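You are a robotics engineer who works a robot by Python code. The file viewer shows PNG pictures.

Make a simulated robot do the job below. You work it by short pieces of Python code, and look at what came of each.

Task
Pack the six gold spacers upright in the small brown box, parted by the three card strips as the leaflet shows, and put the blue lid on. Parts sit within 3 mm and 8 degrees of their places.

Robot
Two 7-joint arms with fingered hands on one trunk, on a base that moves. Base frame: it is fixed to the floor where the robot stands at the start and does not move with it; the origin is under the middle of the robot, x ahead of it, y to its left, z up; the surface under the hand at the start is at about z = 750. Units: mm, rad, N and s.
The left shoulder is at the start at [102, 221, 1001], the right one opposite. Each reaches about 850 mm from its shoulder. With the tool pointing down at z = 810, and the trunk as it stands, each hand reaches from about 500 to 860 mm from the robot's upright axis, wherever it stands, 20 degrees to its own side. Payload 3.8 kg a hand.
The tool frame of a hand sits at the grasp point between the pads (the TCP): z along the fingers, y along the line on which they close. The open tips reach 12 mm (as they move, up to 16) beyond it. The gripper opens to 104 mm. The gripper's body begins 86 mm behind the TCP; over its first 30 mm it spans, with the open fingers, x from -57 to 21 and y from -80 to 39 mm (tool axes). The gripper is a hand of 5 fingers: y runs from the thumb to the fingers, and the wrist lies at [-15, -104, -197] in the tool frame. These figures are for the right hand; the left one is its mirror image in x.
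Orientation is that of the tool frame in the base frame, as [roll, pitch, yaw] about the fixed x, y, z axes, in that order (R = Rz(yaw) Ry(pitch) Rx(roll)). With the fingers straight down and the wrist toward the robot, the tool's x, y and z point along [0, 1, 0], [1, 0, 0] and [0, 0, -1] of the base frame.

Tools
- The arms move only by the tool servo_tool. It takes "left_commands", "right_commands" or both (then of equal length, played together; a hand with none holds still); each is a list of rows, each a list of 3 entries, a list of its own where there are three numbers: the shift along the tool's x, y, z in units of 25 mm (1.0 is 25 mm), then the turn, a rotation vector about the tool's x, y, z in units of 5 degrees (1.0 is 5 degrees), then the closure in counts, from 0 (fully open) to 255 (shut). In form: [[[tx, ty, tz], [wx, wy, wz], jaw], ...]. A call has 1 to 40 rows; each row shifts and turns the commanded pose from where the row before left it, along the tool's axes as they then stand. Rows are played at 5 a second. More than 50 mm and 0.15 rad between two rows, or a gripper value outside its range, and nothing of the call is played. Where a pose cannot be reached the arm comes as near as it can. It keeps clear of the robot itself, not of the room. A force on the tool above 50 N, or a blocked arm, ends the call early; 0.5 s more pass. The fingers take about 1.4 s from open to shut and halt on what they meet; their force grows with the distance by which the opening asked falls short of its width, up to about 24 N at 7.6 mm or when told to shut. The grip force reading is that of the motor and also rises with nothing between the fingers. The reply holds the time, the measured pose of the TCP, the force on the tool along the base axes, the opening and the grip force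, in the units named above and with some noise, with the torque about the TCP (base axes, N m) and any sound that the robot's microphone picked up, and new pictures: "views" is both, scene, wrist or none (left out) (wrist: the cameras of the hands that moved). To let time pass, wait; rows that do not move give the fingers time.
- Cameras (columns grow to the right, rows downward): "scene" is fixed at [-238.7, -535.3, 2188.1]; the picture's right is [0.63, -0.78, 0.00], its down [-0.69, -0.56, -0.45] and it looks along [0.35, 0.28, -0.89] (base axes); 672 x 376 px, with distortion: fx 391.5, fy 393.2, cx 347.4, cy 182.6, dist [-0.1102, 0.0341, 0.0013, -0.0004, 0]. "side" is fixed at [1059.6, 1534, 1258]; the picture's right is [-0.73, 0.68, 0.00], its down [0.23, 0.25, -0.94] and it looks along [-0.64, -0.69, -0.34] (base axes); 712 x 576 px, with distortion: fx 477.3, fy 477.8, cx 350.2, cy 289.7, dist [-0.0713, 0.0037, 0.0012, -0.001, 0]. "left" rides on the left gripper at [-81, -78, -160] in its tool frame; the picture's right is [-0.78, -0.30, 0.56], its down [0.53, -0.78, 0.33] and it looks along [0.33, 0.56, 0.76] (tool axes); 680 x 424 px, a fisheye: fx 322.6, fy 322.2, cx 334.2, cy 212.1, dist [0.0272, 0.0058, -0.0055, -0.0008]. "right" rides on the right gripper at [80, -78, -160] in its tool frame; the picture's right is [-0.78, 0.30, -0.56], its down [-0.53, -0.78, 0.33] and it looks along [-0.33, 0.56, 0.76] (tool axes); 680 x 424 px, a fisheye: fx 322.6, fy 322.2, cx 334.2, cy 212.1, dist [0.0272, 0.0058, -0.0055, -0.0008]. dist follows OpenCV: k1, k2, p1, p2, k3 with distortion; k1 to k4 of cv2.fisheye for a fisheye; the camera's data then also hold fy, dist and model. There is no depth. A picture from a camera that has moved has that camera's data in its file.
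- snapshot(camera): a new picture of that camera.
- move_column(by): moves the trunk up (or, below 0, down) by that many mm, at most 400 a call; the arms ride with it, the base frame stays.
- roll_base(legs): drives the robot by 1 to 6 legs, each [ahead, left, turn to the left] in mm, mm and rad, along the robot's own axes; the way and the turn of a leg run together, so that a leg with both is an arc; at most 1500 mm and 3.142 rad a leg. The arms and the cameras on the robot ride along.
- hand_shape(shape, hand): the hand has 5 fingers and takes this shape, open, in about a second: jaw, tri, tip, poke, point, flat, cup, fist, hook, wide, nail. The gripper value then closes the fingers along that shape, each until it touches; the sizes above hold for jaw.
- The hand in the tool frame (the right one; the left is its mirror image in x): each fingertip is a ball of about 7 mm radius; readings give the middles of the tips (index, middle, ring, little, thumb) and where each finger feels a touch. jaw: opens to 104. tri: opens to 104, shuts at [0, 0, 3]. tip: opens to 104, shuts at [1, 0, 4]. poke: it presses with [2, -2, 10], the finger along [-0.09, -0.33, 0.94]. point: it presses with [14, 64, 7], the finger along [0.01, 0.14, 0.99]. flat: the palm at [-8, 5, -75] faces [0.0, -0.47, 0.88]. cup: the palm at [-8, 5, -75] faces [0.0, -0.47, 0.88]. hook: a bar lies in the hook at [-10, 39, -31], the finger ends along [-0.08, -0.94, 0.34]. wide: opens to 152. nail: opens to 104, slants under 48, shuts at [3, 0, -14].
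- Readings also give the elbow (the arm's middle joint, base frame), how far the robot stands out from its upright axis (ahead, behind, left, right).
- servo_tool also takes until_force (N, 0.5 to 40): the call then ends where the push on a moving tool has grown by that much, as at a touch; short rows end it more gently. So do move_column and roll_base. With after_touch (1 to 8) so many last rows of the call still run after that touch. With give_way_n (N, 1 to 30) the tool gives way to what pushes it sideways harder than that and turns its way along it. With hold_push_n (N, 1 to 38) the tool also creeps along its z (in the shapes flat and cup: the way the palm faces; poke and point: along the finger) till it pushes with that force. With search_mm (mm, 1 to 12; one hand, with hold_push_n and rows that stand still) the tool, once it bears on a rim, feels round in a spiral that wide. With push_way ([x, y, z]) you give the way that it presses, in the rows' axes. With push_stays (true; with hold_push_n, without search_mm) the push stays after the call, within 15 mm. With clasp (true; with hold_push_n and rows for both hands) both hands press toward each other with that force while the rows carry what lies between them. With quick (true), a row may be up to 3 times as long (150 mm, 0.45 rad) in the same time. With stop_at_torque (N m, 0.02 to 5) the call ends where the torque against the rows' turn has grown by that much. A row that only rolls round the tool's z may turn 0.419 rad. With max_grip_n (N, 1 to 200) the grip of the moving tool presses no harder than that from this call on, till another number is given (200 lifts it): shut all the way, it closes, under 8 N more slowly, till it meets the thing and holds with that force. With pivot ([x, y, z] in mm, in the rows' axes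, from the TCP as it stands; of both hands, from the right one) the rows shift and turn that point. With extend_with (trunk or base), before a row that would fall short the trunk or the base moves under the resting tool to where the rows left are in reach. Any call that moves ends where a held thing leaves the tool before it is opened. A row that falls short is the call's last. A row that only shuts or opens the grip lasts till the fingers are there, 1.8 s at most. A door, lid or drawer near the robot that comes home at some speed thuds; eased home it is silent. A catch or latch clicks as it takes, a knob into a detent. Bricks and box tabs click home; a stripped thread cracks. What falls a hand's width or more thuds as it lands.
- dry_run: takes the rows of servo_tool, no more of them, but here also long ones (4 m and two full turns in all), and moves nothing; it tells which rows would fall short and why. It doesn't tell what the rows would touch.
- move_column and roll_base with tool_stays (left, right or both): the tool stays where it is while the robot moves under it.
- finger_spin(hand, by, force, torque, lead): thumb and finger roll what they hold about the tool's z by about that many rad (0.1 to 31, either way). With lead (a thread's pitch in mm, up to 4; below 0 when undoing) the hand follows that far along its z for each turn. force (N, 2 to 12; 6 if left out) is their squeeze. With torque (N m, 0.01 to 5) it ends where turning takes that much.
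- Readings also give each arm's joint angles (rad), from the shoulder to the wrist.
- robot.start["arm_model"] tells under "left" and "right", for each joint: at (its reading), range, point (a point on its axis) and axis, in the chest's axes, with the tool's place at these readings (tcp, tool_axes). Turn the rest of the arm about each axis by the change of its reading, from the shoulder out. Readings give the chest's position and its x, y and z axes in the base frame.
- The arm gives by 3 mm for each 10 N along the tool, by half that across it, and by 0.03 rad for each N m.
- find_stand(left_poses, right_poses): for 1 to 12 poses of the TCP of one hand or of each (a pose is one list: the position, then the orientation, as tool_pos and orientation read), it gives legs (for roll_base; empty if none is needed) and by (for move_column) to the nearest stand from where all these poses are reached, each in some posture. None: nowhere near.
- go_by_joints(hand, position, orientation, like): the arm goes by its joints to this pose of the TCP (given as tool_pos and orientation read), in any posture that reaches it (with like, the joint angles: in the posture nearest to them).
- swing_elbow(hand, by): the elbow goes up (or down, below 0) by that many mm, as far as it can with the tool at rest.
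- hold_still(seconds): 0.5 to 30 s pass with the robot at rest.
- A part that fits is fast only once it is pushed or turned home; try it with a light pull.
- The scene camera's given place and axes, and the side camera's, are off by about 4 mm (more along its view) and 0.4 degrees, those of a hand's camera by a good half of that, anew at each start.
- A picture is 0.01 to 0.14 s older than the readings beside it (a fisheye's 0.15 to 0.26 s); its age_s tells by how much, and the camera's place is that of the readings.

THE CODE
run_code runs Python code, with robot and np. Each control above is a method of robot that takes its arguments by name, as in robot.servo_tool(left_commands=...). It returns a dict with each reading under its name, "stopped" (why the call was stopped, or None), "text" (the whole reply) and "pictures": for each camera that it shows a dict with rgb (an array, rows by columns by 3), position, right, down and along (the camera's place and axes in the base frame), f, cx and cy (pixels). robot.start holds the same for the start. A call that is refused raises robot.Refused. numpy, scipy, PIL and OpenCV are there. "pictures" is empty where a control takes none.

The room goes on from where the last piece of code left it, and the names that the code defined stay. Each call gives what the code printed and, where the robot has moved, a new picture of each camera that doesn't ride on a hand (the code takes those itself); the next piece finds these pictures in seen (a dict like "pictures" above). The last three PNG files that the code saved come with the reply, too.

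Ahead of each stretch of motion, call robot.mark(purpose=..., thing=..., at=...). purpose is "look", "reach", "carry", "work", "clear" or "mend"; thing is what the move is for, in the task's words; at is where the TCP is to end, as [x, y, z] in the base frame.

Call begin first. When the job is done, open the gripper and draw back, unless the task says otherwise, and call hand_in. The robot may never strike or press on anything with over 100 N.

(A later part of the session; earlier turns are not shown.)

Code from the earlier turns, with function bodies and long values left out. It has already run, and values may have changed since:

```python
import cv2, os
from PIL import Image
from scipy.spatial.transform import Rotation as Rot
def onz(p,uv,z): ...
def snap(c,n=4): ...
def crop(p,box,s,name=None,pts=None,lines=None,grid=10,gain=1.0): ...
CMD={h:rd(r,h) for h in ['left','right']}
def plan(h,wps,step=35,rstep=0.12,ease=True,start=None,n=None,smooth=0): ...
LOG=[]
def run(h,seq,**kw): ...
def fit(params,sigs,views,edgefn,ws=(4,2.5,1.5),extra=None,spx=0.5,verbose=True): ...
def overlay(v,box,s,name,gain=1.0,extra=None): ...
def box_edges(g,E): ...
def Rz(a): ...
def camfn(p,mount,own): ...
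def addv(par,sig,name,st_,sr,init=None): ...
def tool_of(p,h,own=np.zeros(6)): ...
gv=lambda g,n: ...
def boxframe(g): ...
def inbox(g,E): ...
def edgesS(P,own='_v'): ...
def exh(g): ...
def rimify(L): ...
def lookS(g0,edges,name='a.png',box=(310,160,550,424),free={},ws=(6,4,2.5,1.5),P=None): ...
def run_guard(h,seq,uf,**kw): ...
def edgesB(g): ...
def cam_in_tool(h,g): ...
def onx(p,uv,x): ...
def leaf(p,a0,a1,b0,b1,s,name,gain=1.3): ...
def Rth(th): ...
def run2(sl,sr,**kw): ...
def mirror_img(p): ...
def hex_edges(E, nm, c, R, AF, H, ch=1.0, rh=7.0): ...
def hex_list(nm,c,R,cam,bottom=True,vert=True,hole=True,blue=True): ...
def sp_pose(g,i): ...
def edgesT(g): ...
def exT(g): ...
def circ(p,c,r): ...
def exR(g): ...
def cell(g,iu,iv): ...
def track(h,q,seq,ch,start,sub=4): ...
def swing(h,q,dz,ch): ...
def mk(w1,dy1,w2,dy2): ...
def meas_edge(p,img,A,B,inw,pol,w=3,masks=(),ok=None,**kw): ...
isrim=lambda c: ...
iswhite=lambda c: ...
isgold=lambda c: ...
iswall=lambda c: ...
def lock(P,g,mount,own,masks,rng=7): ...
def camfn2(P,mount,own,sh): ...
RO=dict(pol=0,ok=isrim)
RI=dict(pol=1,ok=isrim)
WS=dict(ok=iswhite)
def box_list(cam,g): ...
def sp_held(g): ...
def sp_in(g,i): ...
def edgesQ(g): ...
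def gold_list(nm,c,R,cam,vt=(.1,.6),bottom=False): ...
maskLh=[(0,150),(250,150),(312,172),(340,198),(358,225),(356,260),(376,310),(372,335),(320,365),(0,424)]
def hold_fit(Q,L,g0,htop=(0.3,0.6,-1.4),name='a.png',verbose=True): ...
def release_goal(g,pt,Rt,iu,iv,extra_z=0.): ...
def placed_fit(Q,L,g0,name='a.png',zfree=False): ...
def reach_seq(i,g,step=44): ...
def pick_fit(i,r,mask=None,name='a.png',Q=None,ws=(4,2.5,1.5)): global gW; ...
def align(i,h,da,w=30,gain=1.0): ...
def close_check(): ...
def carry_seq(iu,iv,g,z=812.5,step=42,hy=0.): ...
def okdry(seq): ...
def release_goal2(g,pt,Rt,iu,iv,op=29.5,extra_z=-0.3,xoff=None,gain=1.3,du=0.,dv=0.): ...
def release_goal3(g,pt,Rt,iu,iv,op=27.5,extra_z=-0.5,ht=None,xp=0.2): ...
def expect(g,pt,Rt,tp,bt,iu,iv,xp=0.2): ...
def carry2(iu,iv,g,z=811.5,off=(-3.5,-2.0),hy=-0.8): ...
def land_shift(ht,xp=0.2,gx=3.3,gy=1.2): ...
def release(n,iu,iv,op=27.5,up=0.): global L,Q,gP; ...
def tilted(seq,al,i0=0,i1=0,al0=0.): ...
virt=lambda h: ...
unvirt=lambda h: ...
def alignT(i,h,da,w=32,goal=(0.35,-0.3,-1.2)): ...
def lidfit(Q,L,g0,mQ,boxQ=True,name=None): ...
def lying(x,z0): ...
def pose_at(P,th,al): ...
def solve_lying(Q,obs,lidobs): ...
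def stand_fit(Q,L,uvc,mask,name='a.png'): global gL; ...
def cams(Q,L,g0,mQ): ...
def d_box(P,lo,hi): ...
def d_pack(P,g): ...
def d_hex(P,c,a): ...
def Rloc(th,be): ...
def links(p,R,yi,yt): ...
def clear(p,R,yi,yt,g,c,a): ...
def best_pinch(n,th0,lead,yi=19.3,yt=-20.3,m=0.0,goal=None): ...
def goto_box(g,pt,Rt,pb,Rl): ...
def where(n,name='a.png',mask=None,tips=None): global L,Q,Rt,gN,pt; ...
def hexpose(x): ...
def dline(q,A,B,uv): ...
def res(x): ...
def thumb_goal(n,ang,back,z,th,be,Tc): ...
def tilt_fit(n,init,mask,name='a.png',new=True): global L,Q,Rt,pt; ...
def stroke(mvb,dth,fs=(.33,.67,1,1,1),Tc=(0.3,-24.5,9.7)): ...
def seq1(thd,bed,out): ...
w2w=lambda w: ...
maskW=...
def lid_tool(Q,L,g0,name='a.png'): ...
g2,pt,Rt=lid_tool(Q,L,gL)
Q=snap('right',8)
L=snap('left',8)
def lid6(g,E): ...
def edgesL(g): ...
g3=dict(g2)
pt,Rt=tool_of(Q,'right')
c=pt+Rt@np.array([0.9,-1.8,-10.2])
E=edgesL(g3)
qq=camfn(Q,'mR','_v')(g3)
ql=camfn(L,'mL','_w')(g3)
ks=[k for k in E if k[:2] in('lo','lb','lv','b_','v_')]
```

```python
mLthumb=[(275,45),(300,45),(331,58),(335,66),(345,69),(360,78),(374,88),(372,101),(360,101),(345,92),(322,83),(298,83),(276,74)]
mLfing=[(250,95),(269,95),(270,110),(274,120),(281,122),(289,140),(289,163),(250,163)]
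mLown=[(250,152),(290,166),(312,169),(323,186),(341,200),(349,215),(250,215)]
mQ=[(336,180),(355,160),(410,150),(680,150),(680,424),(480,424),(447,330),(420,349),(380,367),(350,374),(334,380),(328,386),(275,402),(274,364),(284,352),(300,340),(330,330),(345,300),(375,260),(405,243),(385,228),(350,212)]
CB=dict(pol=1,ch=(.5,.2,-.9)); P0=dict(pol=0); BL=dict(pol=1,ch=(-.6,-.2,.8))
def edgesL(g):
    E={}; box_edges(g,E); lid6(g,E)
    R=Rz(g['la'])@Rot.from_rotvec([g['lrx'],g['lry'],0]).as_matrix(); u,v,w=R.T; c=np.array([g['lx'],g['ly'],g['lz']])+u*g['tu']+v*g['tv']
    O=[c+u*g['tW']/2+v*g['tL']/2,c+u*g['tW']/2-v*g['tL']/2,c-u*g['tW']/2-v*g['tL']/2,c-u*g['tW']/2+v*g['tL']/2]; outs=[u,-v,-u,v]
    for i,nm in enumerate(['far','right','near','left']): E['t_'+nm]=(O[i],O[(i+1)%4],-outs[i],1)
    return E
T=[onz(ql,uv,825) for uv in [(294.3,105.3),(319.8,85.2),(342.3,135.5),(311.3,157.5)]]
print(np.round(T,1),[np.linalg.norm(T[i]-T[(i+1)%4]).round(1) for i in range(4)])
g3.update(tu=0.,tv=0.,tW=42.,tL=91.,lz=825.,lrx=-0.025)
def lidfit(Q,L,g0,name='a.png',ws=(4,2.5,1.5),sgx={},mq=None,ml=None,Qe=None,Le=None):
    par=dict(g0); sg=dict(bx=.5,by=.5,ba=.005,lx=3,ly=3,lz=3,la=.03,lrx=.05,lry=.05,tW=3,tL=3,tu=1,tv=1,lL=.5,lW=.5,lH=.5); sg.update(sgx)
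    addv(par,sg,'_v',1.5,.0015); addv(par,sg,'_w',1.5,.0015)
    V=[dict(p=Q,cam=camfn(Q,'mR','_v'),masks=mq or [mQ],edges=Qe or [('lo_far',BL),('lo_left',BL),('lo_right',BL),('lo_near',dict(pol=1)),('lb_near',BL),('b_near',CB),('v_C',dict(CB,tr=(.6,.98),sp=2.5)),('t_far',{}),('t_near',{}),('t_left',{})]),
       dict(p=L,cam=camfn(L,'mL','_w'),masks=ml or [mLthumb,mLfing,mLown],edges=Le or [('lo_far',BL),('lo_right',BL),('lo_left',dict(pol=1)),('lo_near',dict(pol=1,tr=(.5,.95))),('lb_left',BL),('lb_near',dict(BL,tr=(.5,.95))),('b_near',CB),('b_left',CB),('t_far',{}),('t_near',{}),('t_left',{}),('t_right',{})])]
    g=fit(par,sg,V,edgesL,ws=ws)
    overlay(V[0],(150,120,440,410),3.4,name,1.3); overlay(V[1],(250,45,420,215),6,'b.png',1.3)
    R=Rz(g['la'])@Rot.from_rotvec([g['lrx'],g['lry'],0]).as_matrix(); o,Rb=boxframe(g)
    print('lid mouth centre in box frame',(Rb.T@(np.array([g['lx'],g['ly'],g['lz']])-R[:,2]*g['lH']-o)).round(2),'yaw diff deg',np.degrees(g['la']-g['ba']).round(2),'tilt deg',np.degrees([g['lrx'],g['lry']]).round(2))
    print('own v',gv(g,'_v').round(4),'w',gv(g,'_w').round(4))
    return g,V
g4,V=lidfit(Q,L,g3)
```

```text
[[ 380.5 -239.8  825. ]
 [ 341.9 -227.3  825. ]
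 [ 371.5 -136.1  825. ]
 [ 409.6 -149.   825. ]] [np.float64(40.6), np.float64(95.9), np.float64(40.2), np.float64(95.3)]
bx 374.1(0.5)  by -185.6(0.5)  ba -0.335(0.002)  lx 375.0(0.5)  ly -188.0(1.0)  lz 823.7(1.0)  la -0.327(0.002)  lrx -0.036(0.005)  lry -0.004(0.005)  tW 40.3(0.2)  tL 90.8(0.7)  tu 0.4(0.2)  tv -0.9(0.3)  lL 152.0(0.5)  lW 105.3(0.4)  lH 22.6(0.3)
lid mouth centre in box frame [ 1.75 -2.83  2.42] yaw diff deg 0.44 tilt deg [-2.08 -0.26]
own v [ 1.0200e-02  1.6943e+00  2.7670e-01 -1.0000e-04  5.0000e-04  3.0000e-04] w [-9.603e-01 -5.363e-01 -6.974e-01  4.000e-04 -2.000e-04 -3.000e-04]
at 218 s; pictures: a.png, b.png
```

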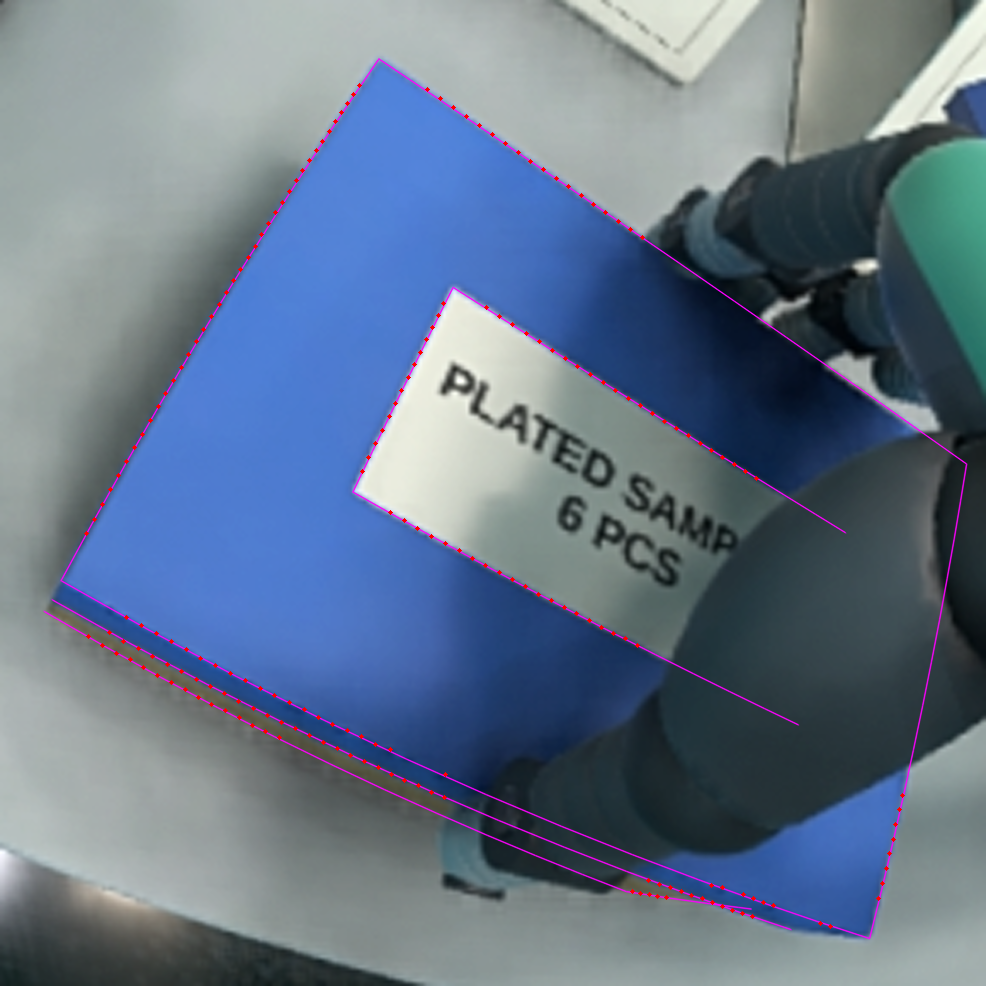

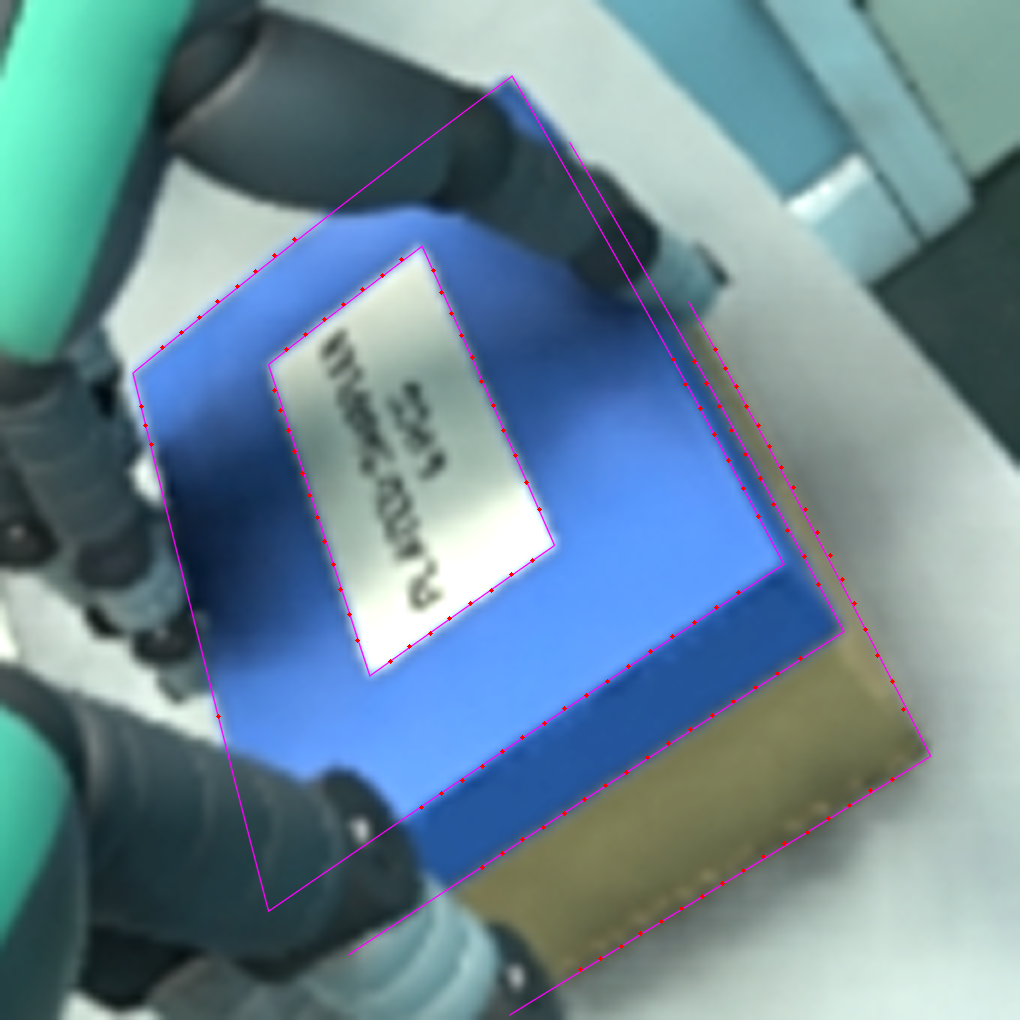

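```python
E=V[0]['E']; q=V[0]['q']
a=crop(q,(152,278,192,314),24,None,grid=0,gain=1.6)
b=crop(q,(152,278,192,314),24,None,lines=[E[k][:2] for k in('lo_left','lo_near','lv_D','lb_near','b_near','v_D','b_left')],grid=0,gain=1.6)
Image.fromarray(np.hstack([a,b])).save('a.png')
o,Rb=boxframe(g4); print('cam in box',(Rb.T@(q['position']-o)).round(1),(Rb.T@(V[1]['q']['position']-o)).round(1))
for r in LOG[-4:]:
    print(r['t'],r['right_tool_pos'],r['right_orientation'],r['right_ft_force'],r['right_ft_torque'],r['right_gripper_width'],r['right_grip_force'],r['right_fingertips'])
print(LOG[-1]['text'])
```

```text
cam in box [-75.3  77.8 177.1] [-90.8 275.4 244.2]
210.7 [368.3, -345.9, 795.4] [3.141, -0.001, 2.917] [0.3, 0.1, -1.1] [0.0, -0.03, 0.01] 117.6 0.1 [[6.3, 65.1, -2.8], [-10.8, 67.0, -0.2], [-27.3, 66.0, -3.9], [-43.3, 64.0, -23.3], [0.5, -66.0, -2.5]]
212.0 [366.1, -348.9, 762.8] [3.14, -0.002, 2.911] [-0.2, -1.0, 0.4] [-0.03, 0.0, 0.01] 115.3 0.1 [[6.0, 62.9, 0.0], [-11.4, 63.4, 1.0], [-27.5, 65.8, -2.2], [-42.9, 62.3, -23.6], [0.0, -63.8, -0.5]]
213.6 [367.7, -348.6, 764.9] [3.138, -0.002, 2.913] [0.7, 0.7, 1.5] [0.04, 0.05, 0.01] 106.9 11.9 [[6.1, 58.4, 2.3], [-10.5, 57.9, 4.1], [-27.7, 56.6, -0.4], [-43.9, 54.5, -18.5], [1.4, -60.1, 1.1]]
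218.1 [375.3, -188.5, 815.6] [3.141, 0.0, 1.245] [0.7, 0.5, -0.3] [-0.01, -0.04, 0.0] 97.9 11.9 [[6.4, 59.8, 1.6], [-11.0, 58.3, 4.2], [-27.8, 58.3, 0.1], [-43.9, 54.5, -18.5], [0.2, -59.1, 0.3]]
t: 218.1
left_tool_pos: [434.6, 10.3, 883.0]
left_orientation: [3.139, 0.0, -0.28]
left_ft_force: [0.0, -1.1, -0.3]
left_ft_torque: [0.01, 0.0, -0.04]
left_gripper_width: 38.7
left_grip_force: 0.0
left_shape: tri
left_fingertips: [[-9.6, 27.4, 3.8], [9.1, 26.8, 4.6], [24.8, -6.7, -55.3], [36.9, -8.1, -62.1], [0.4, -28.5, 3.1]]
left_joint angles: [1.728, 0.904, -1.028, 1.166, 1.984, -1.881, -1.44]
left_elbow: [167.3, 139.6, 985.6]
right_tool_pos: [375.3, -188.5, 815.6]
right_orientation: [3.141, 0.0, 1.245]
right_ft_force: [0.7, 0.5, -0.3]
right_ft_torque: [-0.01, -0.04, 0.0]
right_gripper_width: 97.9
right_grip_force: 11.9
right_shape: wide
right_fingertips: [[6.4, 59.8, 1.6], [-11.0, 58.3, 4.2], [-27.8, 58.3, 0.1], [-43.9, 54.5, -18.5], [0.2, -59.1, 0.3]]
right_touch: [[6.5, 52.7, -4.8], [-11.3, 53.2, 4.4], [-28.3, 52.9, 0.1], -, [0.7, -53.0, -5.0]]
right_joint angles: [1.939, 0.03, -1.576, 1.646, 0.997, -1.782, 1.874]
right_elbow: [256.4, -498.4, 1014.8]
right joints allow a turn about the tool's z of: [1.222, -3.491]
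trunk travel left (down, up): [-102.0, 354.0]
robot x, y, heading: [-137.6, -296.2, -0.004]
stands out: [667.0, 362.0, 502.0, 336.0]
chest position: [-73.4, -297.8, 1014.5]
chest axes: [[0.9465, -0.0022, -0.3226], [0.0023, 1.0, -0.0001], [0.3226, -0.0007, 0.9465]]
at 218 s; pictures: a.png
```

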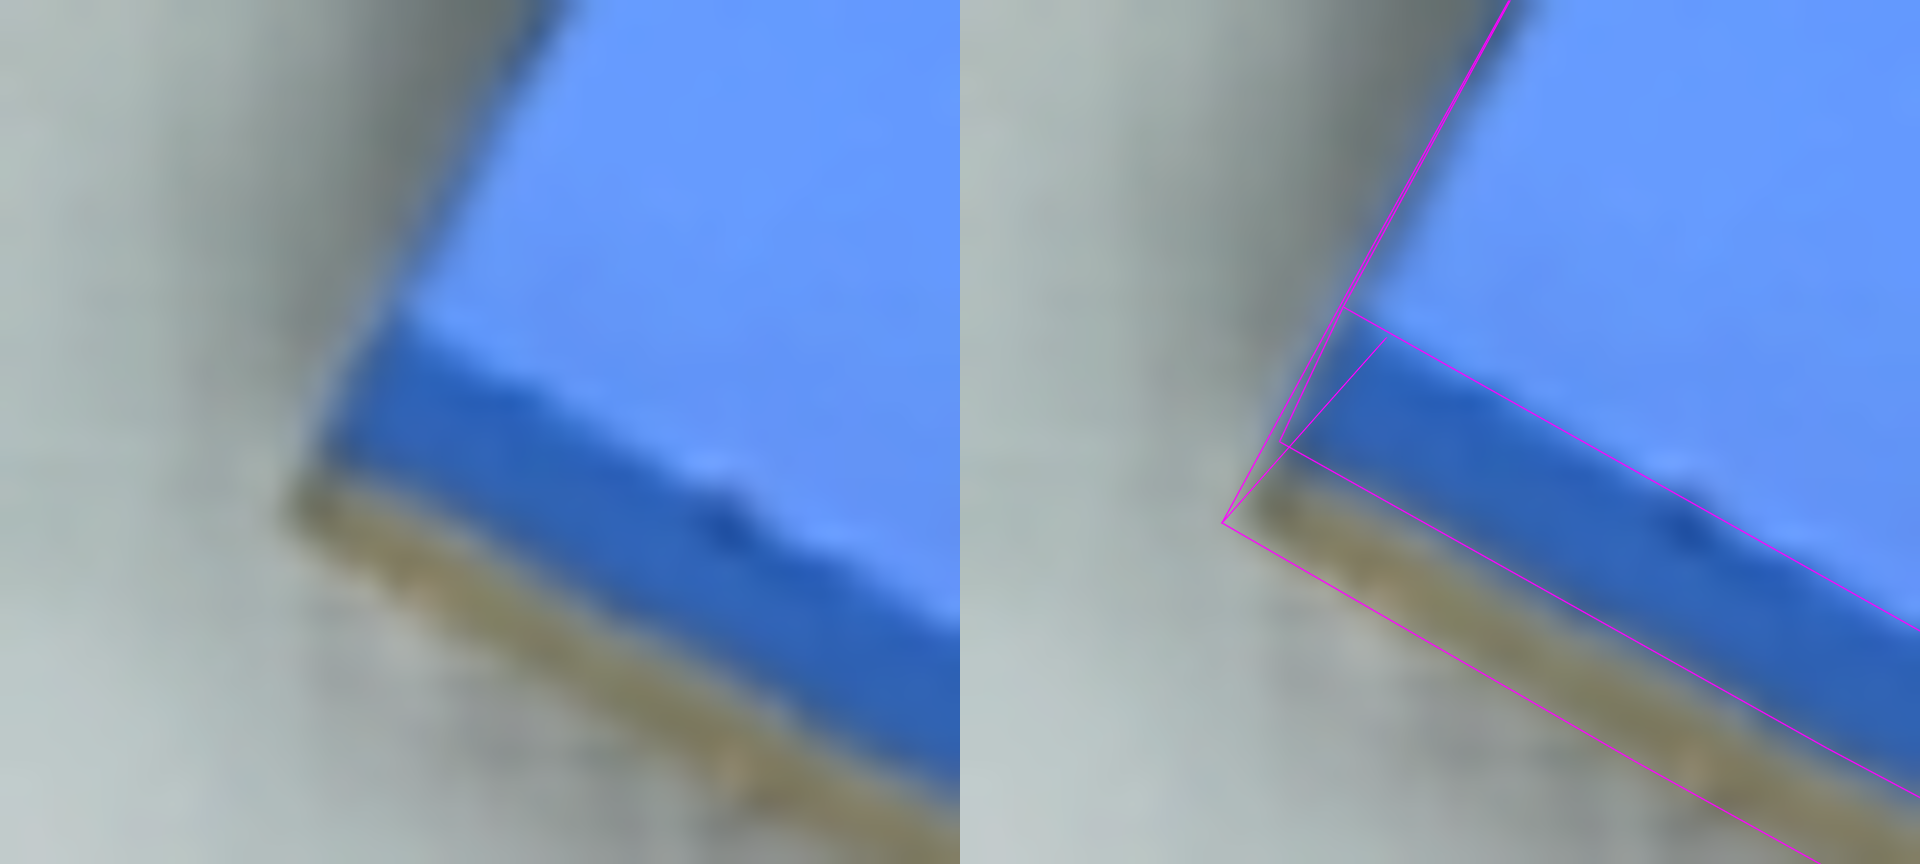

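```python
def lid_target(g,dz,du=0.,dv=0.,cmd=None,gain=1.0):
    p0,R0=cmd or CMD['right']
    R=Rz(g['la'])@Rot.from_rotvec([g['lrx'],g['lry'],0]).as_matrix(); o,Rb=boxframe(g)
    m=np.array([g['lx'],g['ly'],g['lz']])-R[:,2]*g['lH']
    D=Rot.from_rotvec(gain*Rot.from_matrix(Rb@R.T).as_rotvec()).as_matrix(); mt=o+Rb@np.array([du,dv,dz])
    return mt+D@(p0-m), D@R0
p1,R1=lid_target(g4,3.0,dv=-0.15)
print(p1,CMD['right'][0],Rot.from_matrix(R1).as_euler('xyz'))
seq=plan('right',[(p1,R1,255)],n=3,ease=False)
if okdry(seq):
    robot.mark(purpose='carry',thing='blue lid',at=[float(x) for x in p1+[0,0,-23]])
    r=run('right',seq)
    print(r['text'].split('right_touch')[1].split('\n')[0])
    Q=snap('right',8); L=snap('left',8)
    g=dict(g4); o,Rb=boxframe(g4); g.update(lx=o[0],ly=o[1],lz=o[2]+3+g4['lH'],la=g4['ba'],lrx=0.,lry=0.)
    g5,V=lidfit(Q,L,g)
```

```text
[ 377.05888876 -185.82486488  816.8065711 ] [ 377.94003981 -188.36511087  816.2       ] [-3.13725463 -0.036233    1.23941337]
right t 219.1 stopped None pos [ 374.8 -186.2  815.3] ori [-3.132, -0.035, 1.239] err [-2.3 -0.4 -1.5] F [-0.3, -1.1, -0.2] T [-0.01, -0.01, 0.01] w 97.9 gf 12.1
  tips [[6.5, 58.0, 2.6], [-11.1, 58.0, 3.6], [-28.0, 56.9, -0.2], [-43.9, 54.5, -18.5], [-0.3, -60.2, 1.6]] q [1.929, 0.045, -1.567, 1.667, 0.99, -1.77, 1.899] elbow [258.0, -503.7, 1010.6] {'right_touch': [[6.5, 53.5, -4.7], [-11.3, 52.0, 4.4], [-27.4, 52.2, 0.5], None, [0.3, -53.1, -5.1]]}
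: [[6.5, 53.5, -4.7], [-11.3, 52.0, 4.4], [-27.4, 52.2, 0.5], -, [0.3, -53.1, -5.1]]
bx 374.2(0.5)  by -185.7(0.5)  ba -0.336(0.005)  lx 373.9(0.6)  ly -186.1(1.0)  lz 822.4(1.0)  la -0.340(0.002)  lrx -0.029(0.005)  lry -0.004(0.005)  tW 40.2(0.2)  tL 91.1(0.7)  tu 0.4(0.2)  tv -1.0(0.3)  lL 152.1(0.5)  lW 105.4(0.4)  lH 22.7(0.4)
lid mouth centre in box frame [-0.03 -1.14  1.12] yaw diff deg -0.24 tilt deg [-1.68 -0.23]
own v [-7.660e-02  1.949e+00 -4.620e-02 -2.000e-04  1.000e-04  2.000e-04] w [-6.261e-01 -4.864e-01 -3.697e-01  5.000e-04  1.000e-04 -2.000e-04]
at 219 s; pictures: scene, side, a.png, b.png
```

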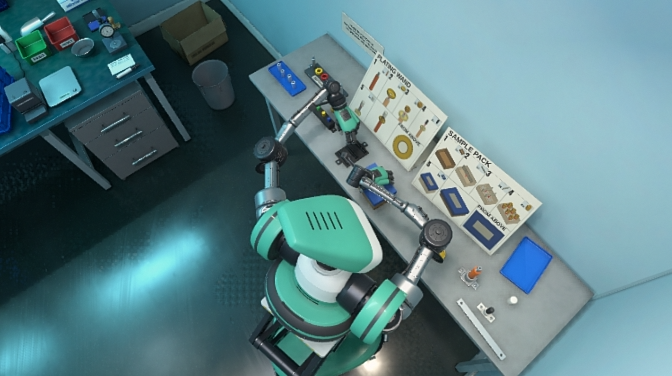

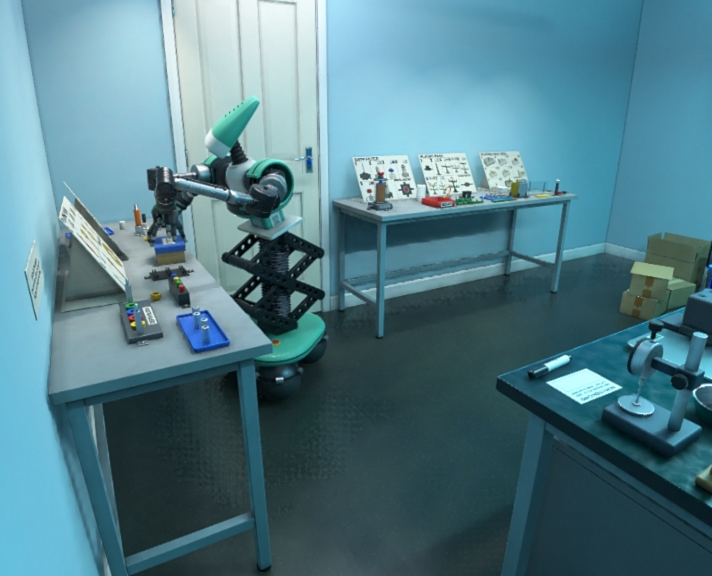

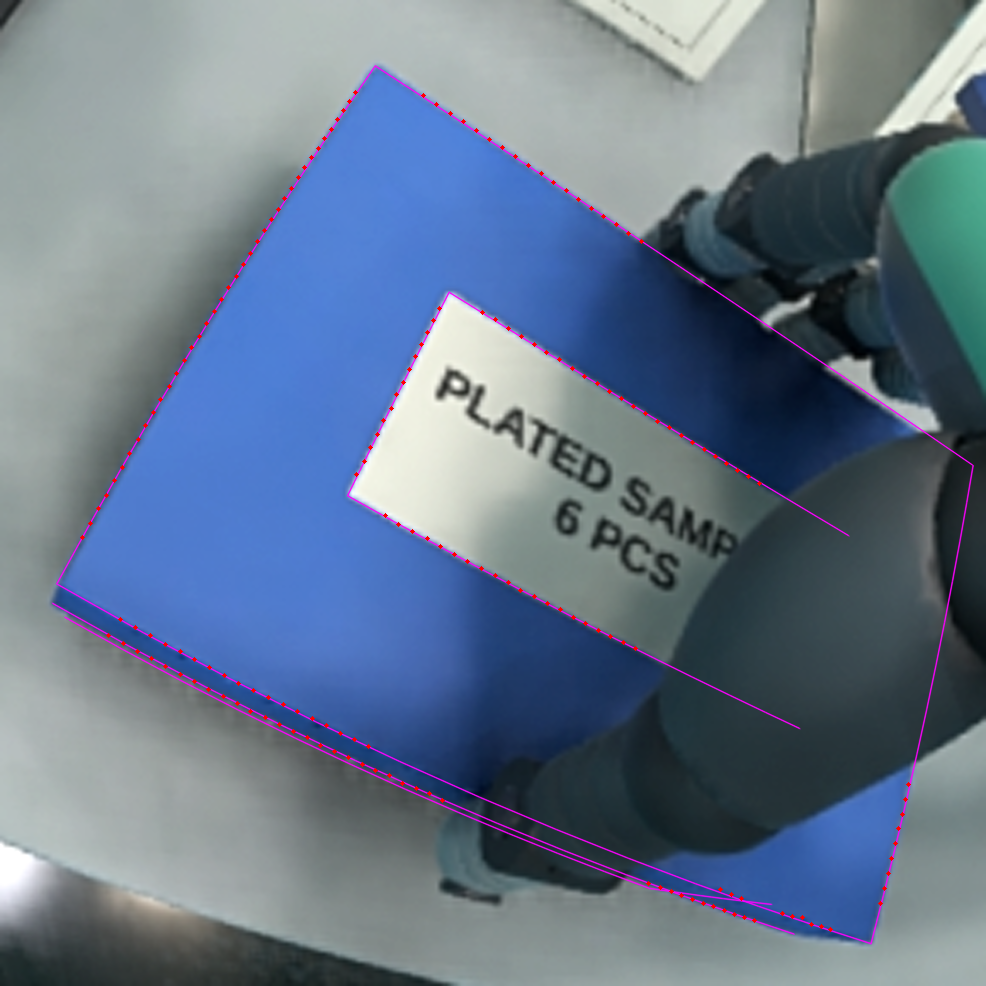

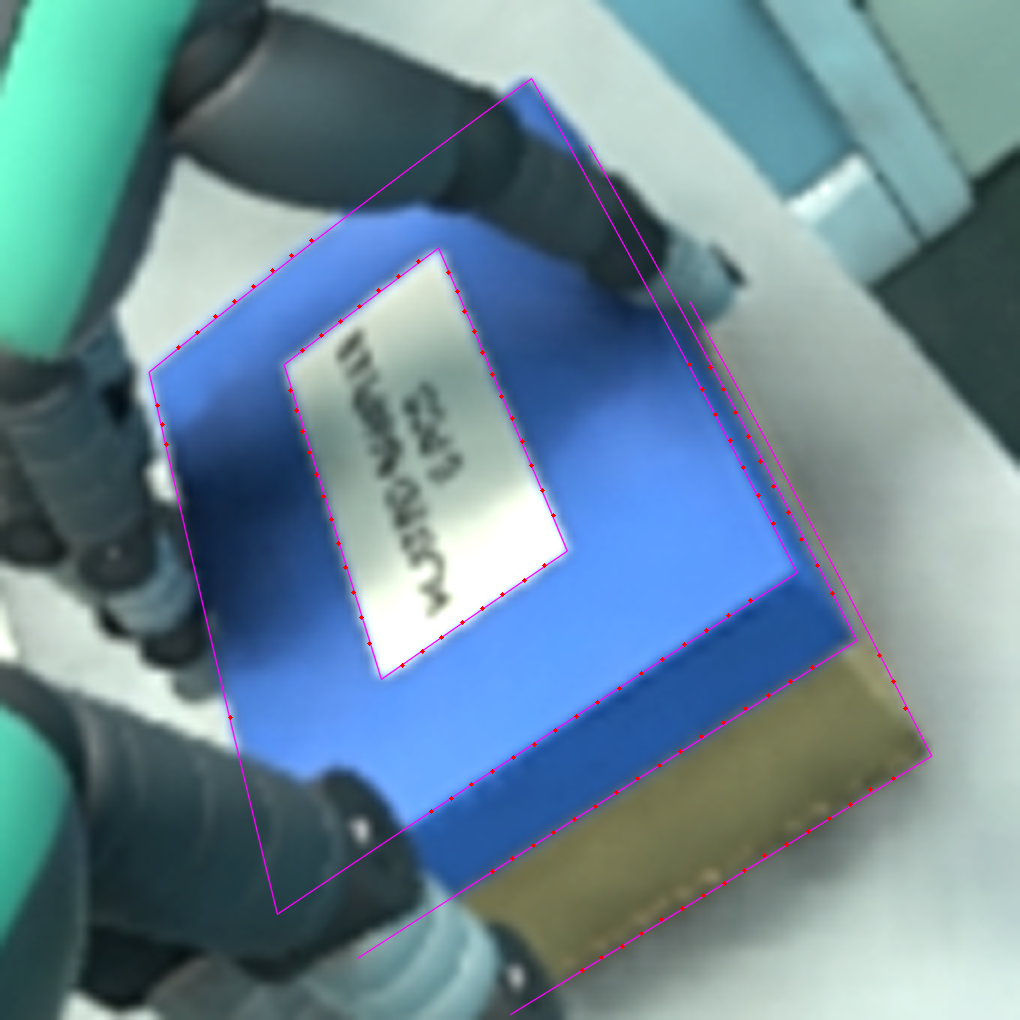

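```python
E=V[0]['E']; q=V[0]['q']
a=crop(q,(155,278,295,368),7,None,grid=0,gain=1.6)
b=crop(q,(315,360,415,402),9.8,None,grid=0,gain=1.6)
Image.fromarray(np.vstack([a,b[:,:a.shape[1]]])).save('a.png')
q=V[1]['q']
a=crop(q,(355,90,415,180),11,None,grid=0,gain=1.5)
b=crop(q,(355,90,415,180),11,None,lines=[E[k][:2] for k in('lo_left','lo_near','lv_D','lb_near','lb_left','b_near','v_D','b_left')],grid=0,gain=1.5)
Image.fromarray(np.hstack([a,b])).save('b.png')
for n,(P,g_) in enumerate([(Q,g5)]):
    pt,Rt=tool_of(P,'right',gv(g_,'_v')); R=Rz(g_['la'])@Rot.from_rotvec([g_['lrx'],g_['lry'],0]).as_matrix()
    print('lid top in tool',(Rt.T@(np.array([g_['lx'],g_['ly'],g_['lz']])-pt)).round(1),'normal in tool',(Rt.T@R[:,2]).round(3))
```

```text
lid top in tool [ 0.3 -1.2 -7.2] normal in tool [ 0.064 -0.012 -0.998]
at 219 s; pictures: a.png, b.png
```

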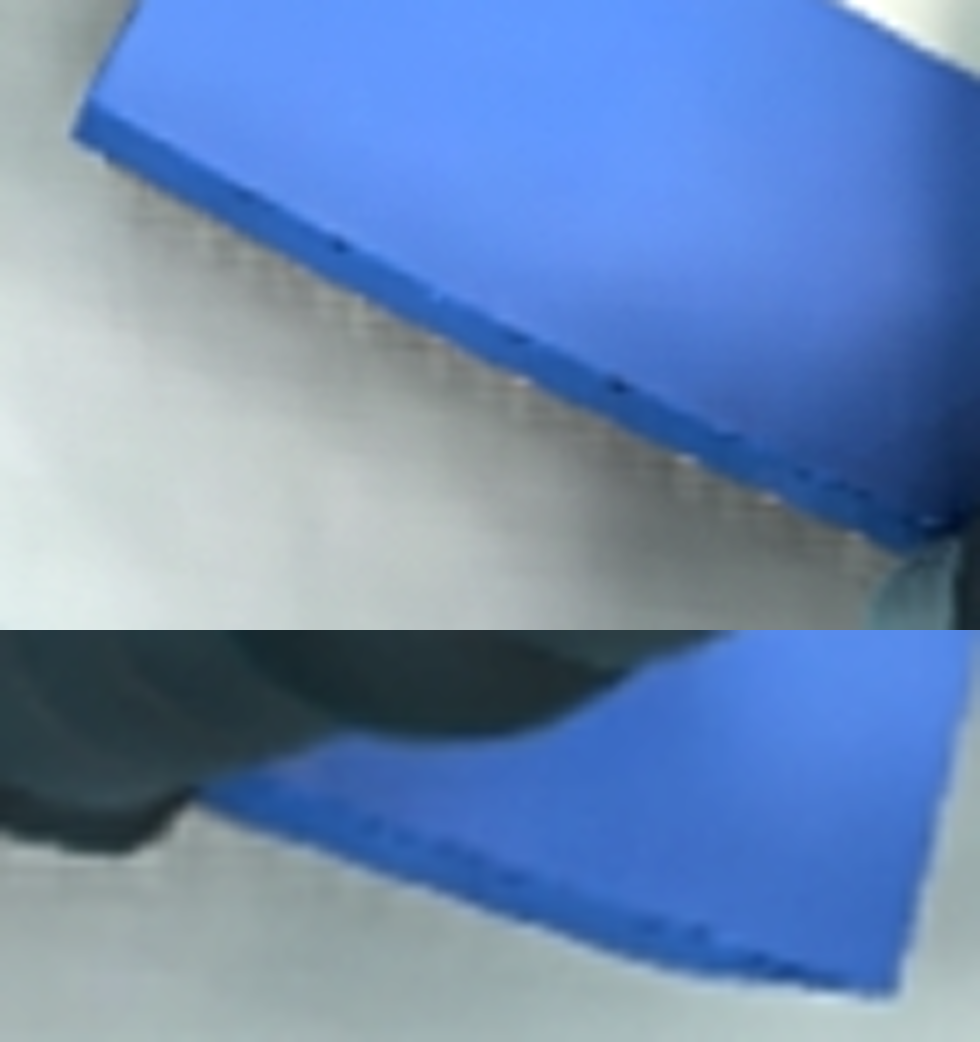

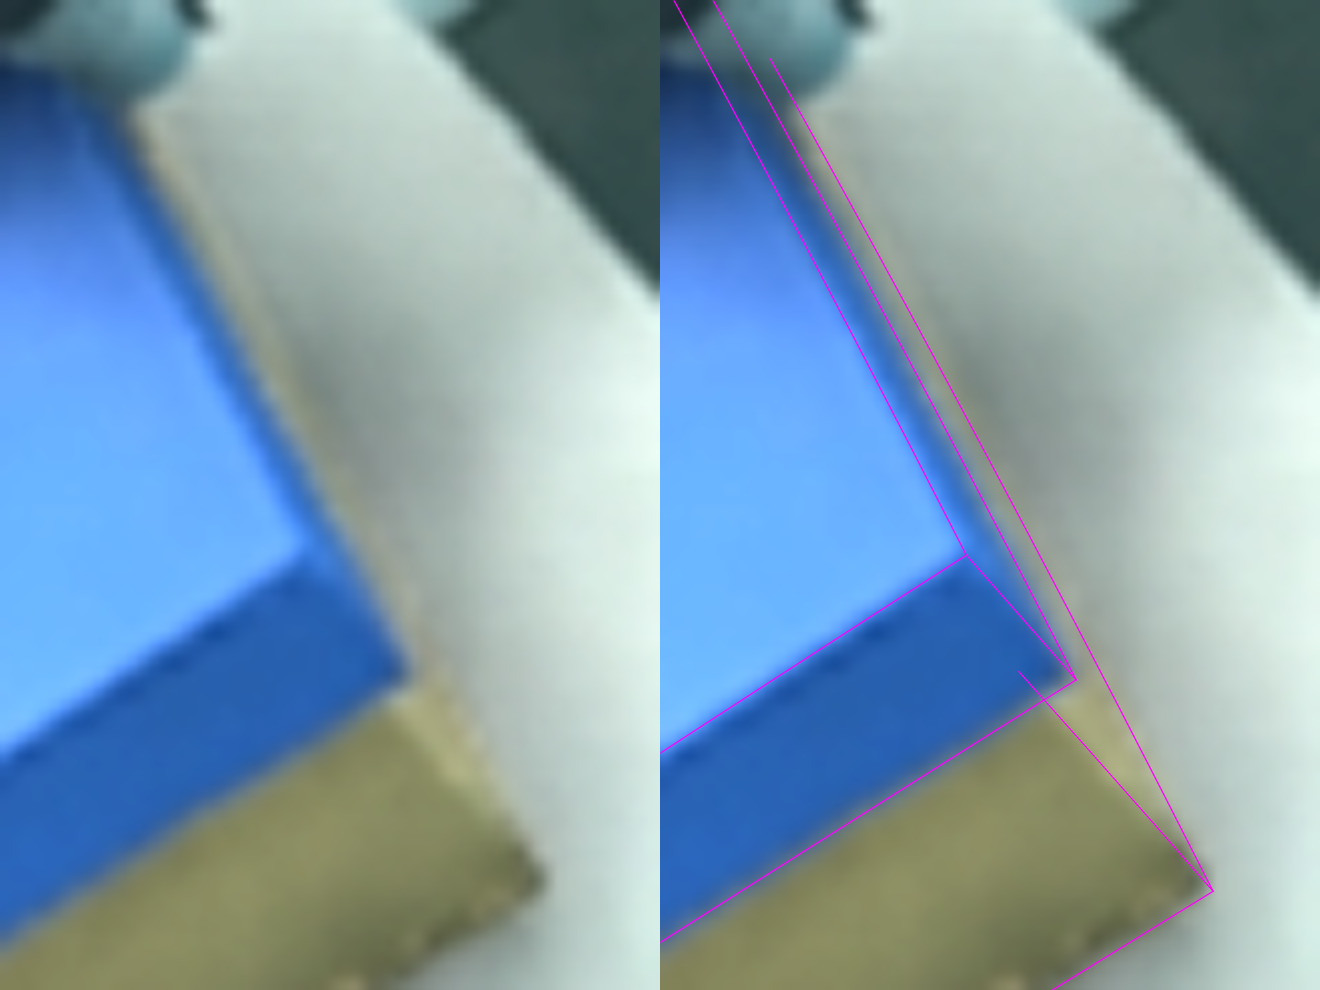

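```python
o,Rb=boxframe(g5); p0,R0=CMD['right']
R1=Rz(0.003)@R0
pa=p0+Rb@np.array([0.25,1.15,0])
seq=[(pa,R1,255)]+[(pa-[0,0,d],R1,255) for d in [0.7,2,3.5,5.5,8,11,14,17,19,20.5,22,23.5]]
if okdry(seq):
    robot.mark(purpose='carry',thing='blue lid',at=[float(x) for x in seq[-1][0]])
    r=run_guard('right',seq,4)
    Q=snap('right',8); L=snap('left',8)
    crop(Q,(120,100,460,424),3,'a.png',grid=0,gain=1.3); crop(L,(250,45,420,225),5.5,'b.png',grid=0,gain=1.3)
```

```text
right t 222.6 stopped stopped in row 13 (right hand): the force on the tool changed by as much as was asked; the commanded pose now lies on the row's line, as far along as the tool got pos [ 375.5 -183.6  793.4] ori [-3.137, -0.034, 1.24] err [-2.2  1.2  0.1] F [-0.9, 0.1, 2.2] T [-0.03, -0.09, -0.02] w 97.7 gf 12.6
  tips [[6.2, 59.8, 2.1], [-11.1, 58.0, 3.6], [-27.1, 57.8, 1.0], [-43.9, 54.5, -18.5], [0.4, -59.5, 0.8]] q [1.892, 0.037, -1.599, 1.658, 0.949, -1.745, 1.915] elbow [255.8, -501.0, 1000.5] {'right_touch': [[6.4, 52.8, -4.8], [-10.6, 52.8, 3.4], [-28.7, 52.1, 0.1], None, [0.5, -52.6, -5.5]]}
t: 222.6
left_tool_pos: [434.4, 10.1, 883.1]
left_orientation: [3.139, 0.0, -0.28]
left_ft_force: [-0.5, 0.1, -0.4]
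left_ft_torque: [0.02, -0.01, 0.01]
left_gripper_width: 38.7
left_grip_force: 0.0
left_shape: tri
left_fingertips: [[-9.6, 27.4, 3.8], [9.1, 26.8, 4.6], [24.8, -6.7, -55.3], [36.9, -8.1, -62.1], [0.4, -28.5, 3.1]]
left_joint angles: [1.728, 0.904, -1.028, 1.166, 1.984, -1.881, -1.44]
left_elbow: [167.3, 139.6, 985.6]
right_tool_pos: [375.5, -183.6, 793.4]
right_orientation: [-3.137, -0.034, 1.24]
right_ft_force: [-0.9, 0.1, 2.2]
right_ft_torque: [-0.03, -0.09, -0.02]
right_gripper_width: 97.7
right_grip_force: 12.6
right_shape: wide
right_fingertips: [[6.2, 59.8, 2.1], [-11.1, 58.0, 3.6], [-27.1, 57.8, 1.0], [-43.9, 54.5, -18.5], [0.4, -59.5, 0.8]]
right_touch: [[6.4, 52.8, -4.8], [-10.6, 52.8, 3.4], [-28.7, 52.1, 0.1], -, [0.5, -52.6, -5.5]]
right_joint angles: [1.892, 0.037, -1.599, 1.658, 0.949, -1.745, 1.915]
right_elbow: [255.8, -501.0, 1000.5]
right joints allow a turn about the tool's z of: [1.222, -3.491]
trunk travel left (down, up): [-101.0, 355.0]
robot x, y, heading: [-137.6, -296.2, -0.004]
stands out: [667.0, 362.0, 502.0, 336.0]
chest position: [-73.7, -297.9, 1014.5]
chest axes: [[0.9466, -0.0022, -0.3223], [0.0024, 1.0, 0.0], [0.3223, -0.0008, 0.9466]]
stopped in row 13 (right hand): the force on the tool changed by as much as was asked; the commanded pose now lies on the row's line, as far along as the tool got
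at 223 s; pictures: scene, side, a.png, b.png
```

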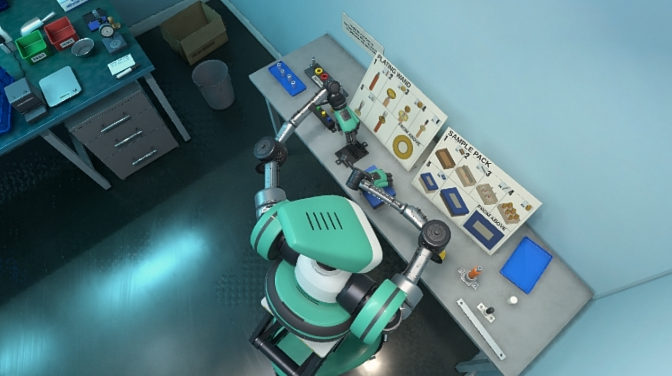

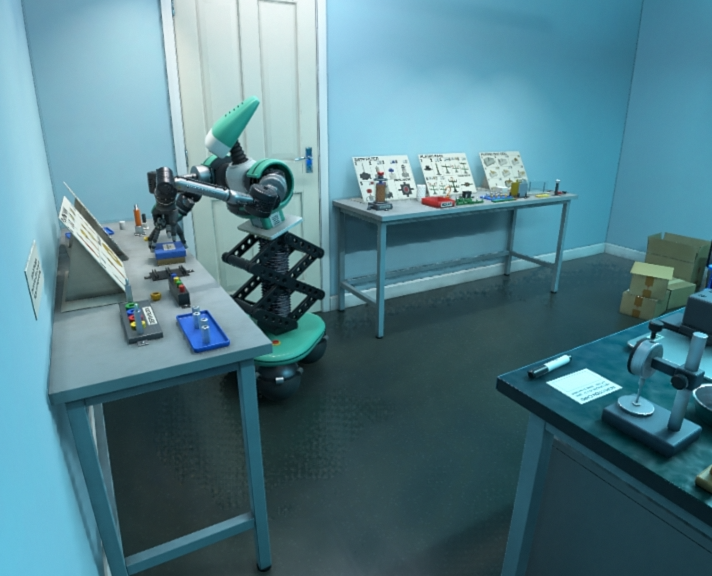

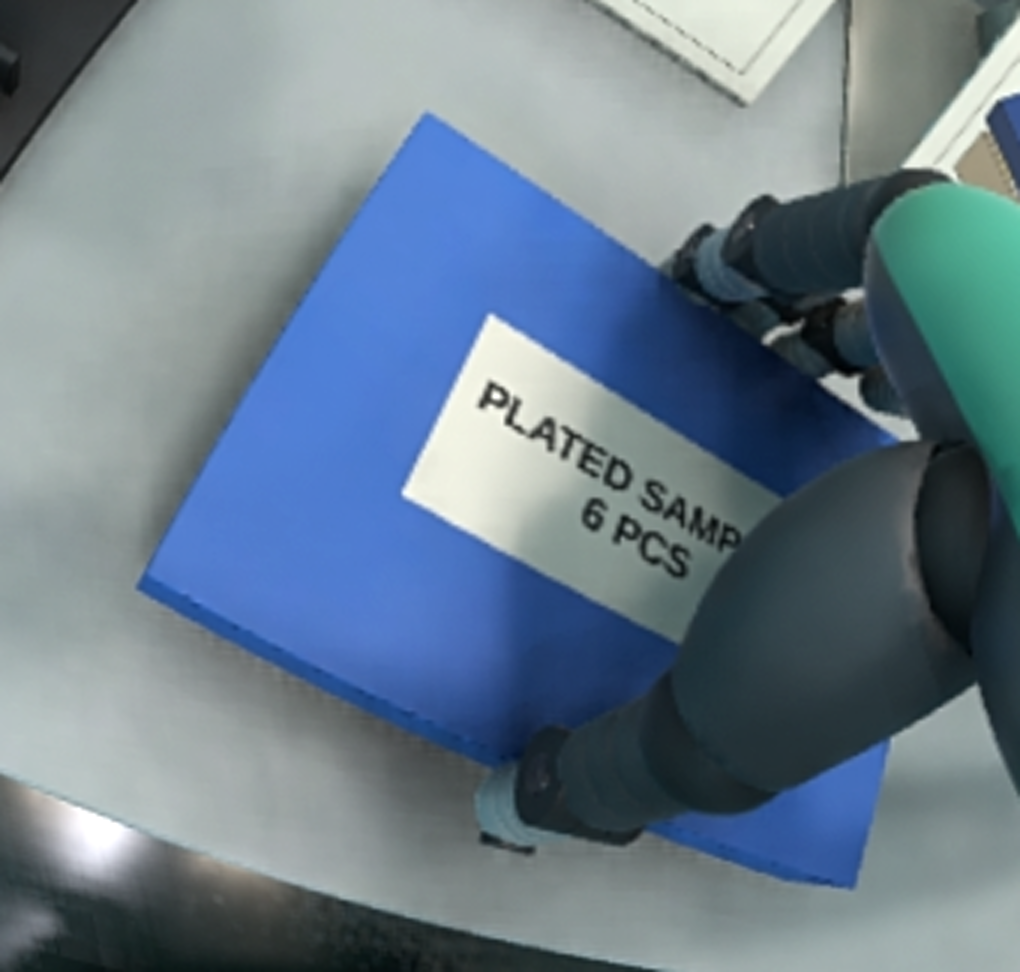

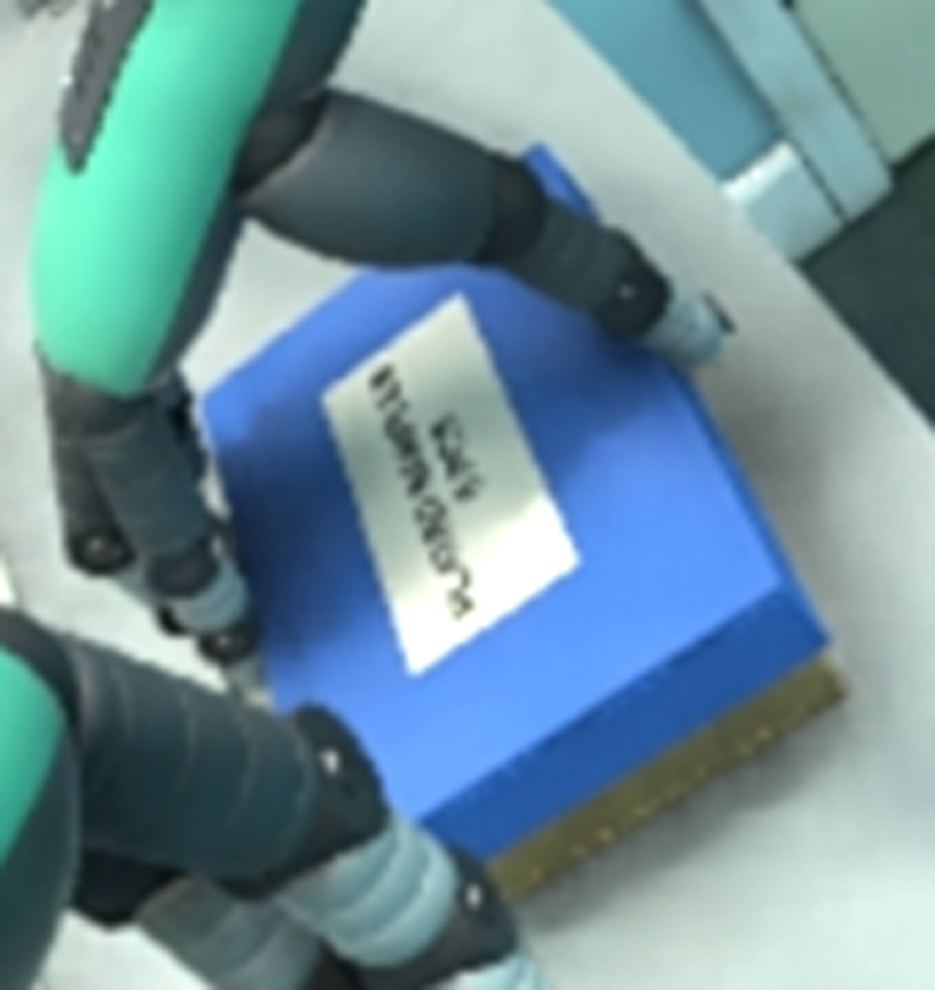

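```python
g=dict(g5); g.update(lx=g5['bx'],ly=g5['by']+.5,lz=801.5,la=g5['ba'],lrx=0.,lry=0.)
mLthumb2=[(x+4,y+13) for x,y in mLthumb]; mLfing2=[(x+9 if x>250 else x,y+13) for x,y in mLfing]
Qe=[('lo_far',BL),('lo_left',BL),('lo_right',BL),('lo_near',dict(pol=1)),('lb_near',BL),('t_far',{}),('t_near',{}),('t_left',{})]
Le=[('lo_far',BL),('lo_right',BL),('lo_left',dict(pol=1)),('lo_near',dict(pol=1,tr=(.5,.95))),('lb_left',BL),('lb_near',dict(BL,tr=(.5,.95))),('b_left',CB),('v_D',dict(pol=0,tr=(.7,.97),sp=2.5)),('t_far',{}),('t_near',{}),('t_left',{}),('t_right',{})]
g6,V=lidfit(Q,L,g,ml=[mLthumb2,mLfing2,mLown],Qe=Qe,Le=Le)
```

```text
bx 374.3(0.5)  by -185.7(0.5)  ba -0.336(0.005)  lx 374.5(0.7)  ly -184.7(1.0)  lz 801.5(1.0)  la -0.336(0.002)  lrx -0.000(0.005)  lry -0.004(0.005)  tW 40.3(0.2)  tL 91.0(0.6)  tu 0.4(0.2)  tv -0.9(0.3)  lL 152.1(0.5)  lW 105.4(0.4)  lH 22.7(0.4)
lid mouth centre in box frame [ -0.04   1.03 -19.88] yaw diff deg -0.01 tilt deg [-0.   -0.22]
own v [-2.373e-01  2.739e-01  5.546e-01 -2.000e-04 -0.000e+00  1.000e-04] w [-5.627e-01 -5.496e-01 -3.820e-01  2.000e-04  2.000e-04 -3.000e-04]
at 223 s; pictures: a.png, b.png
```

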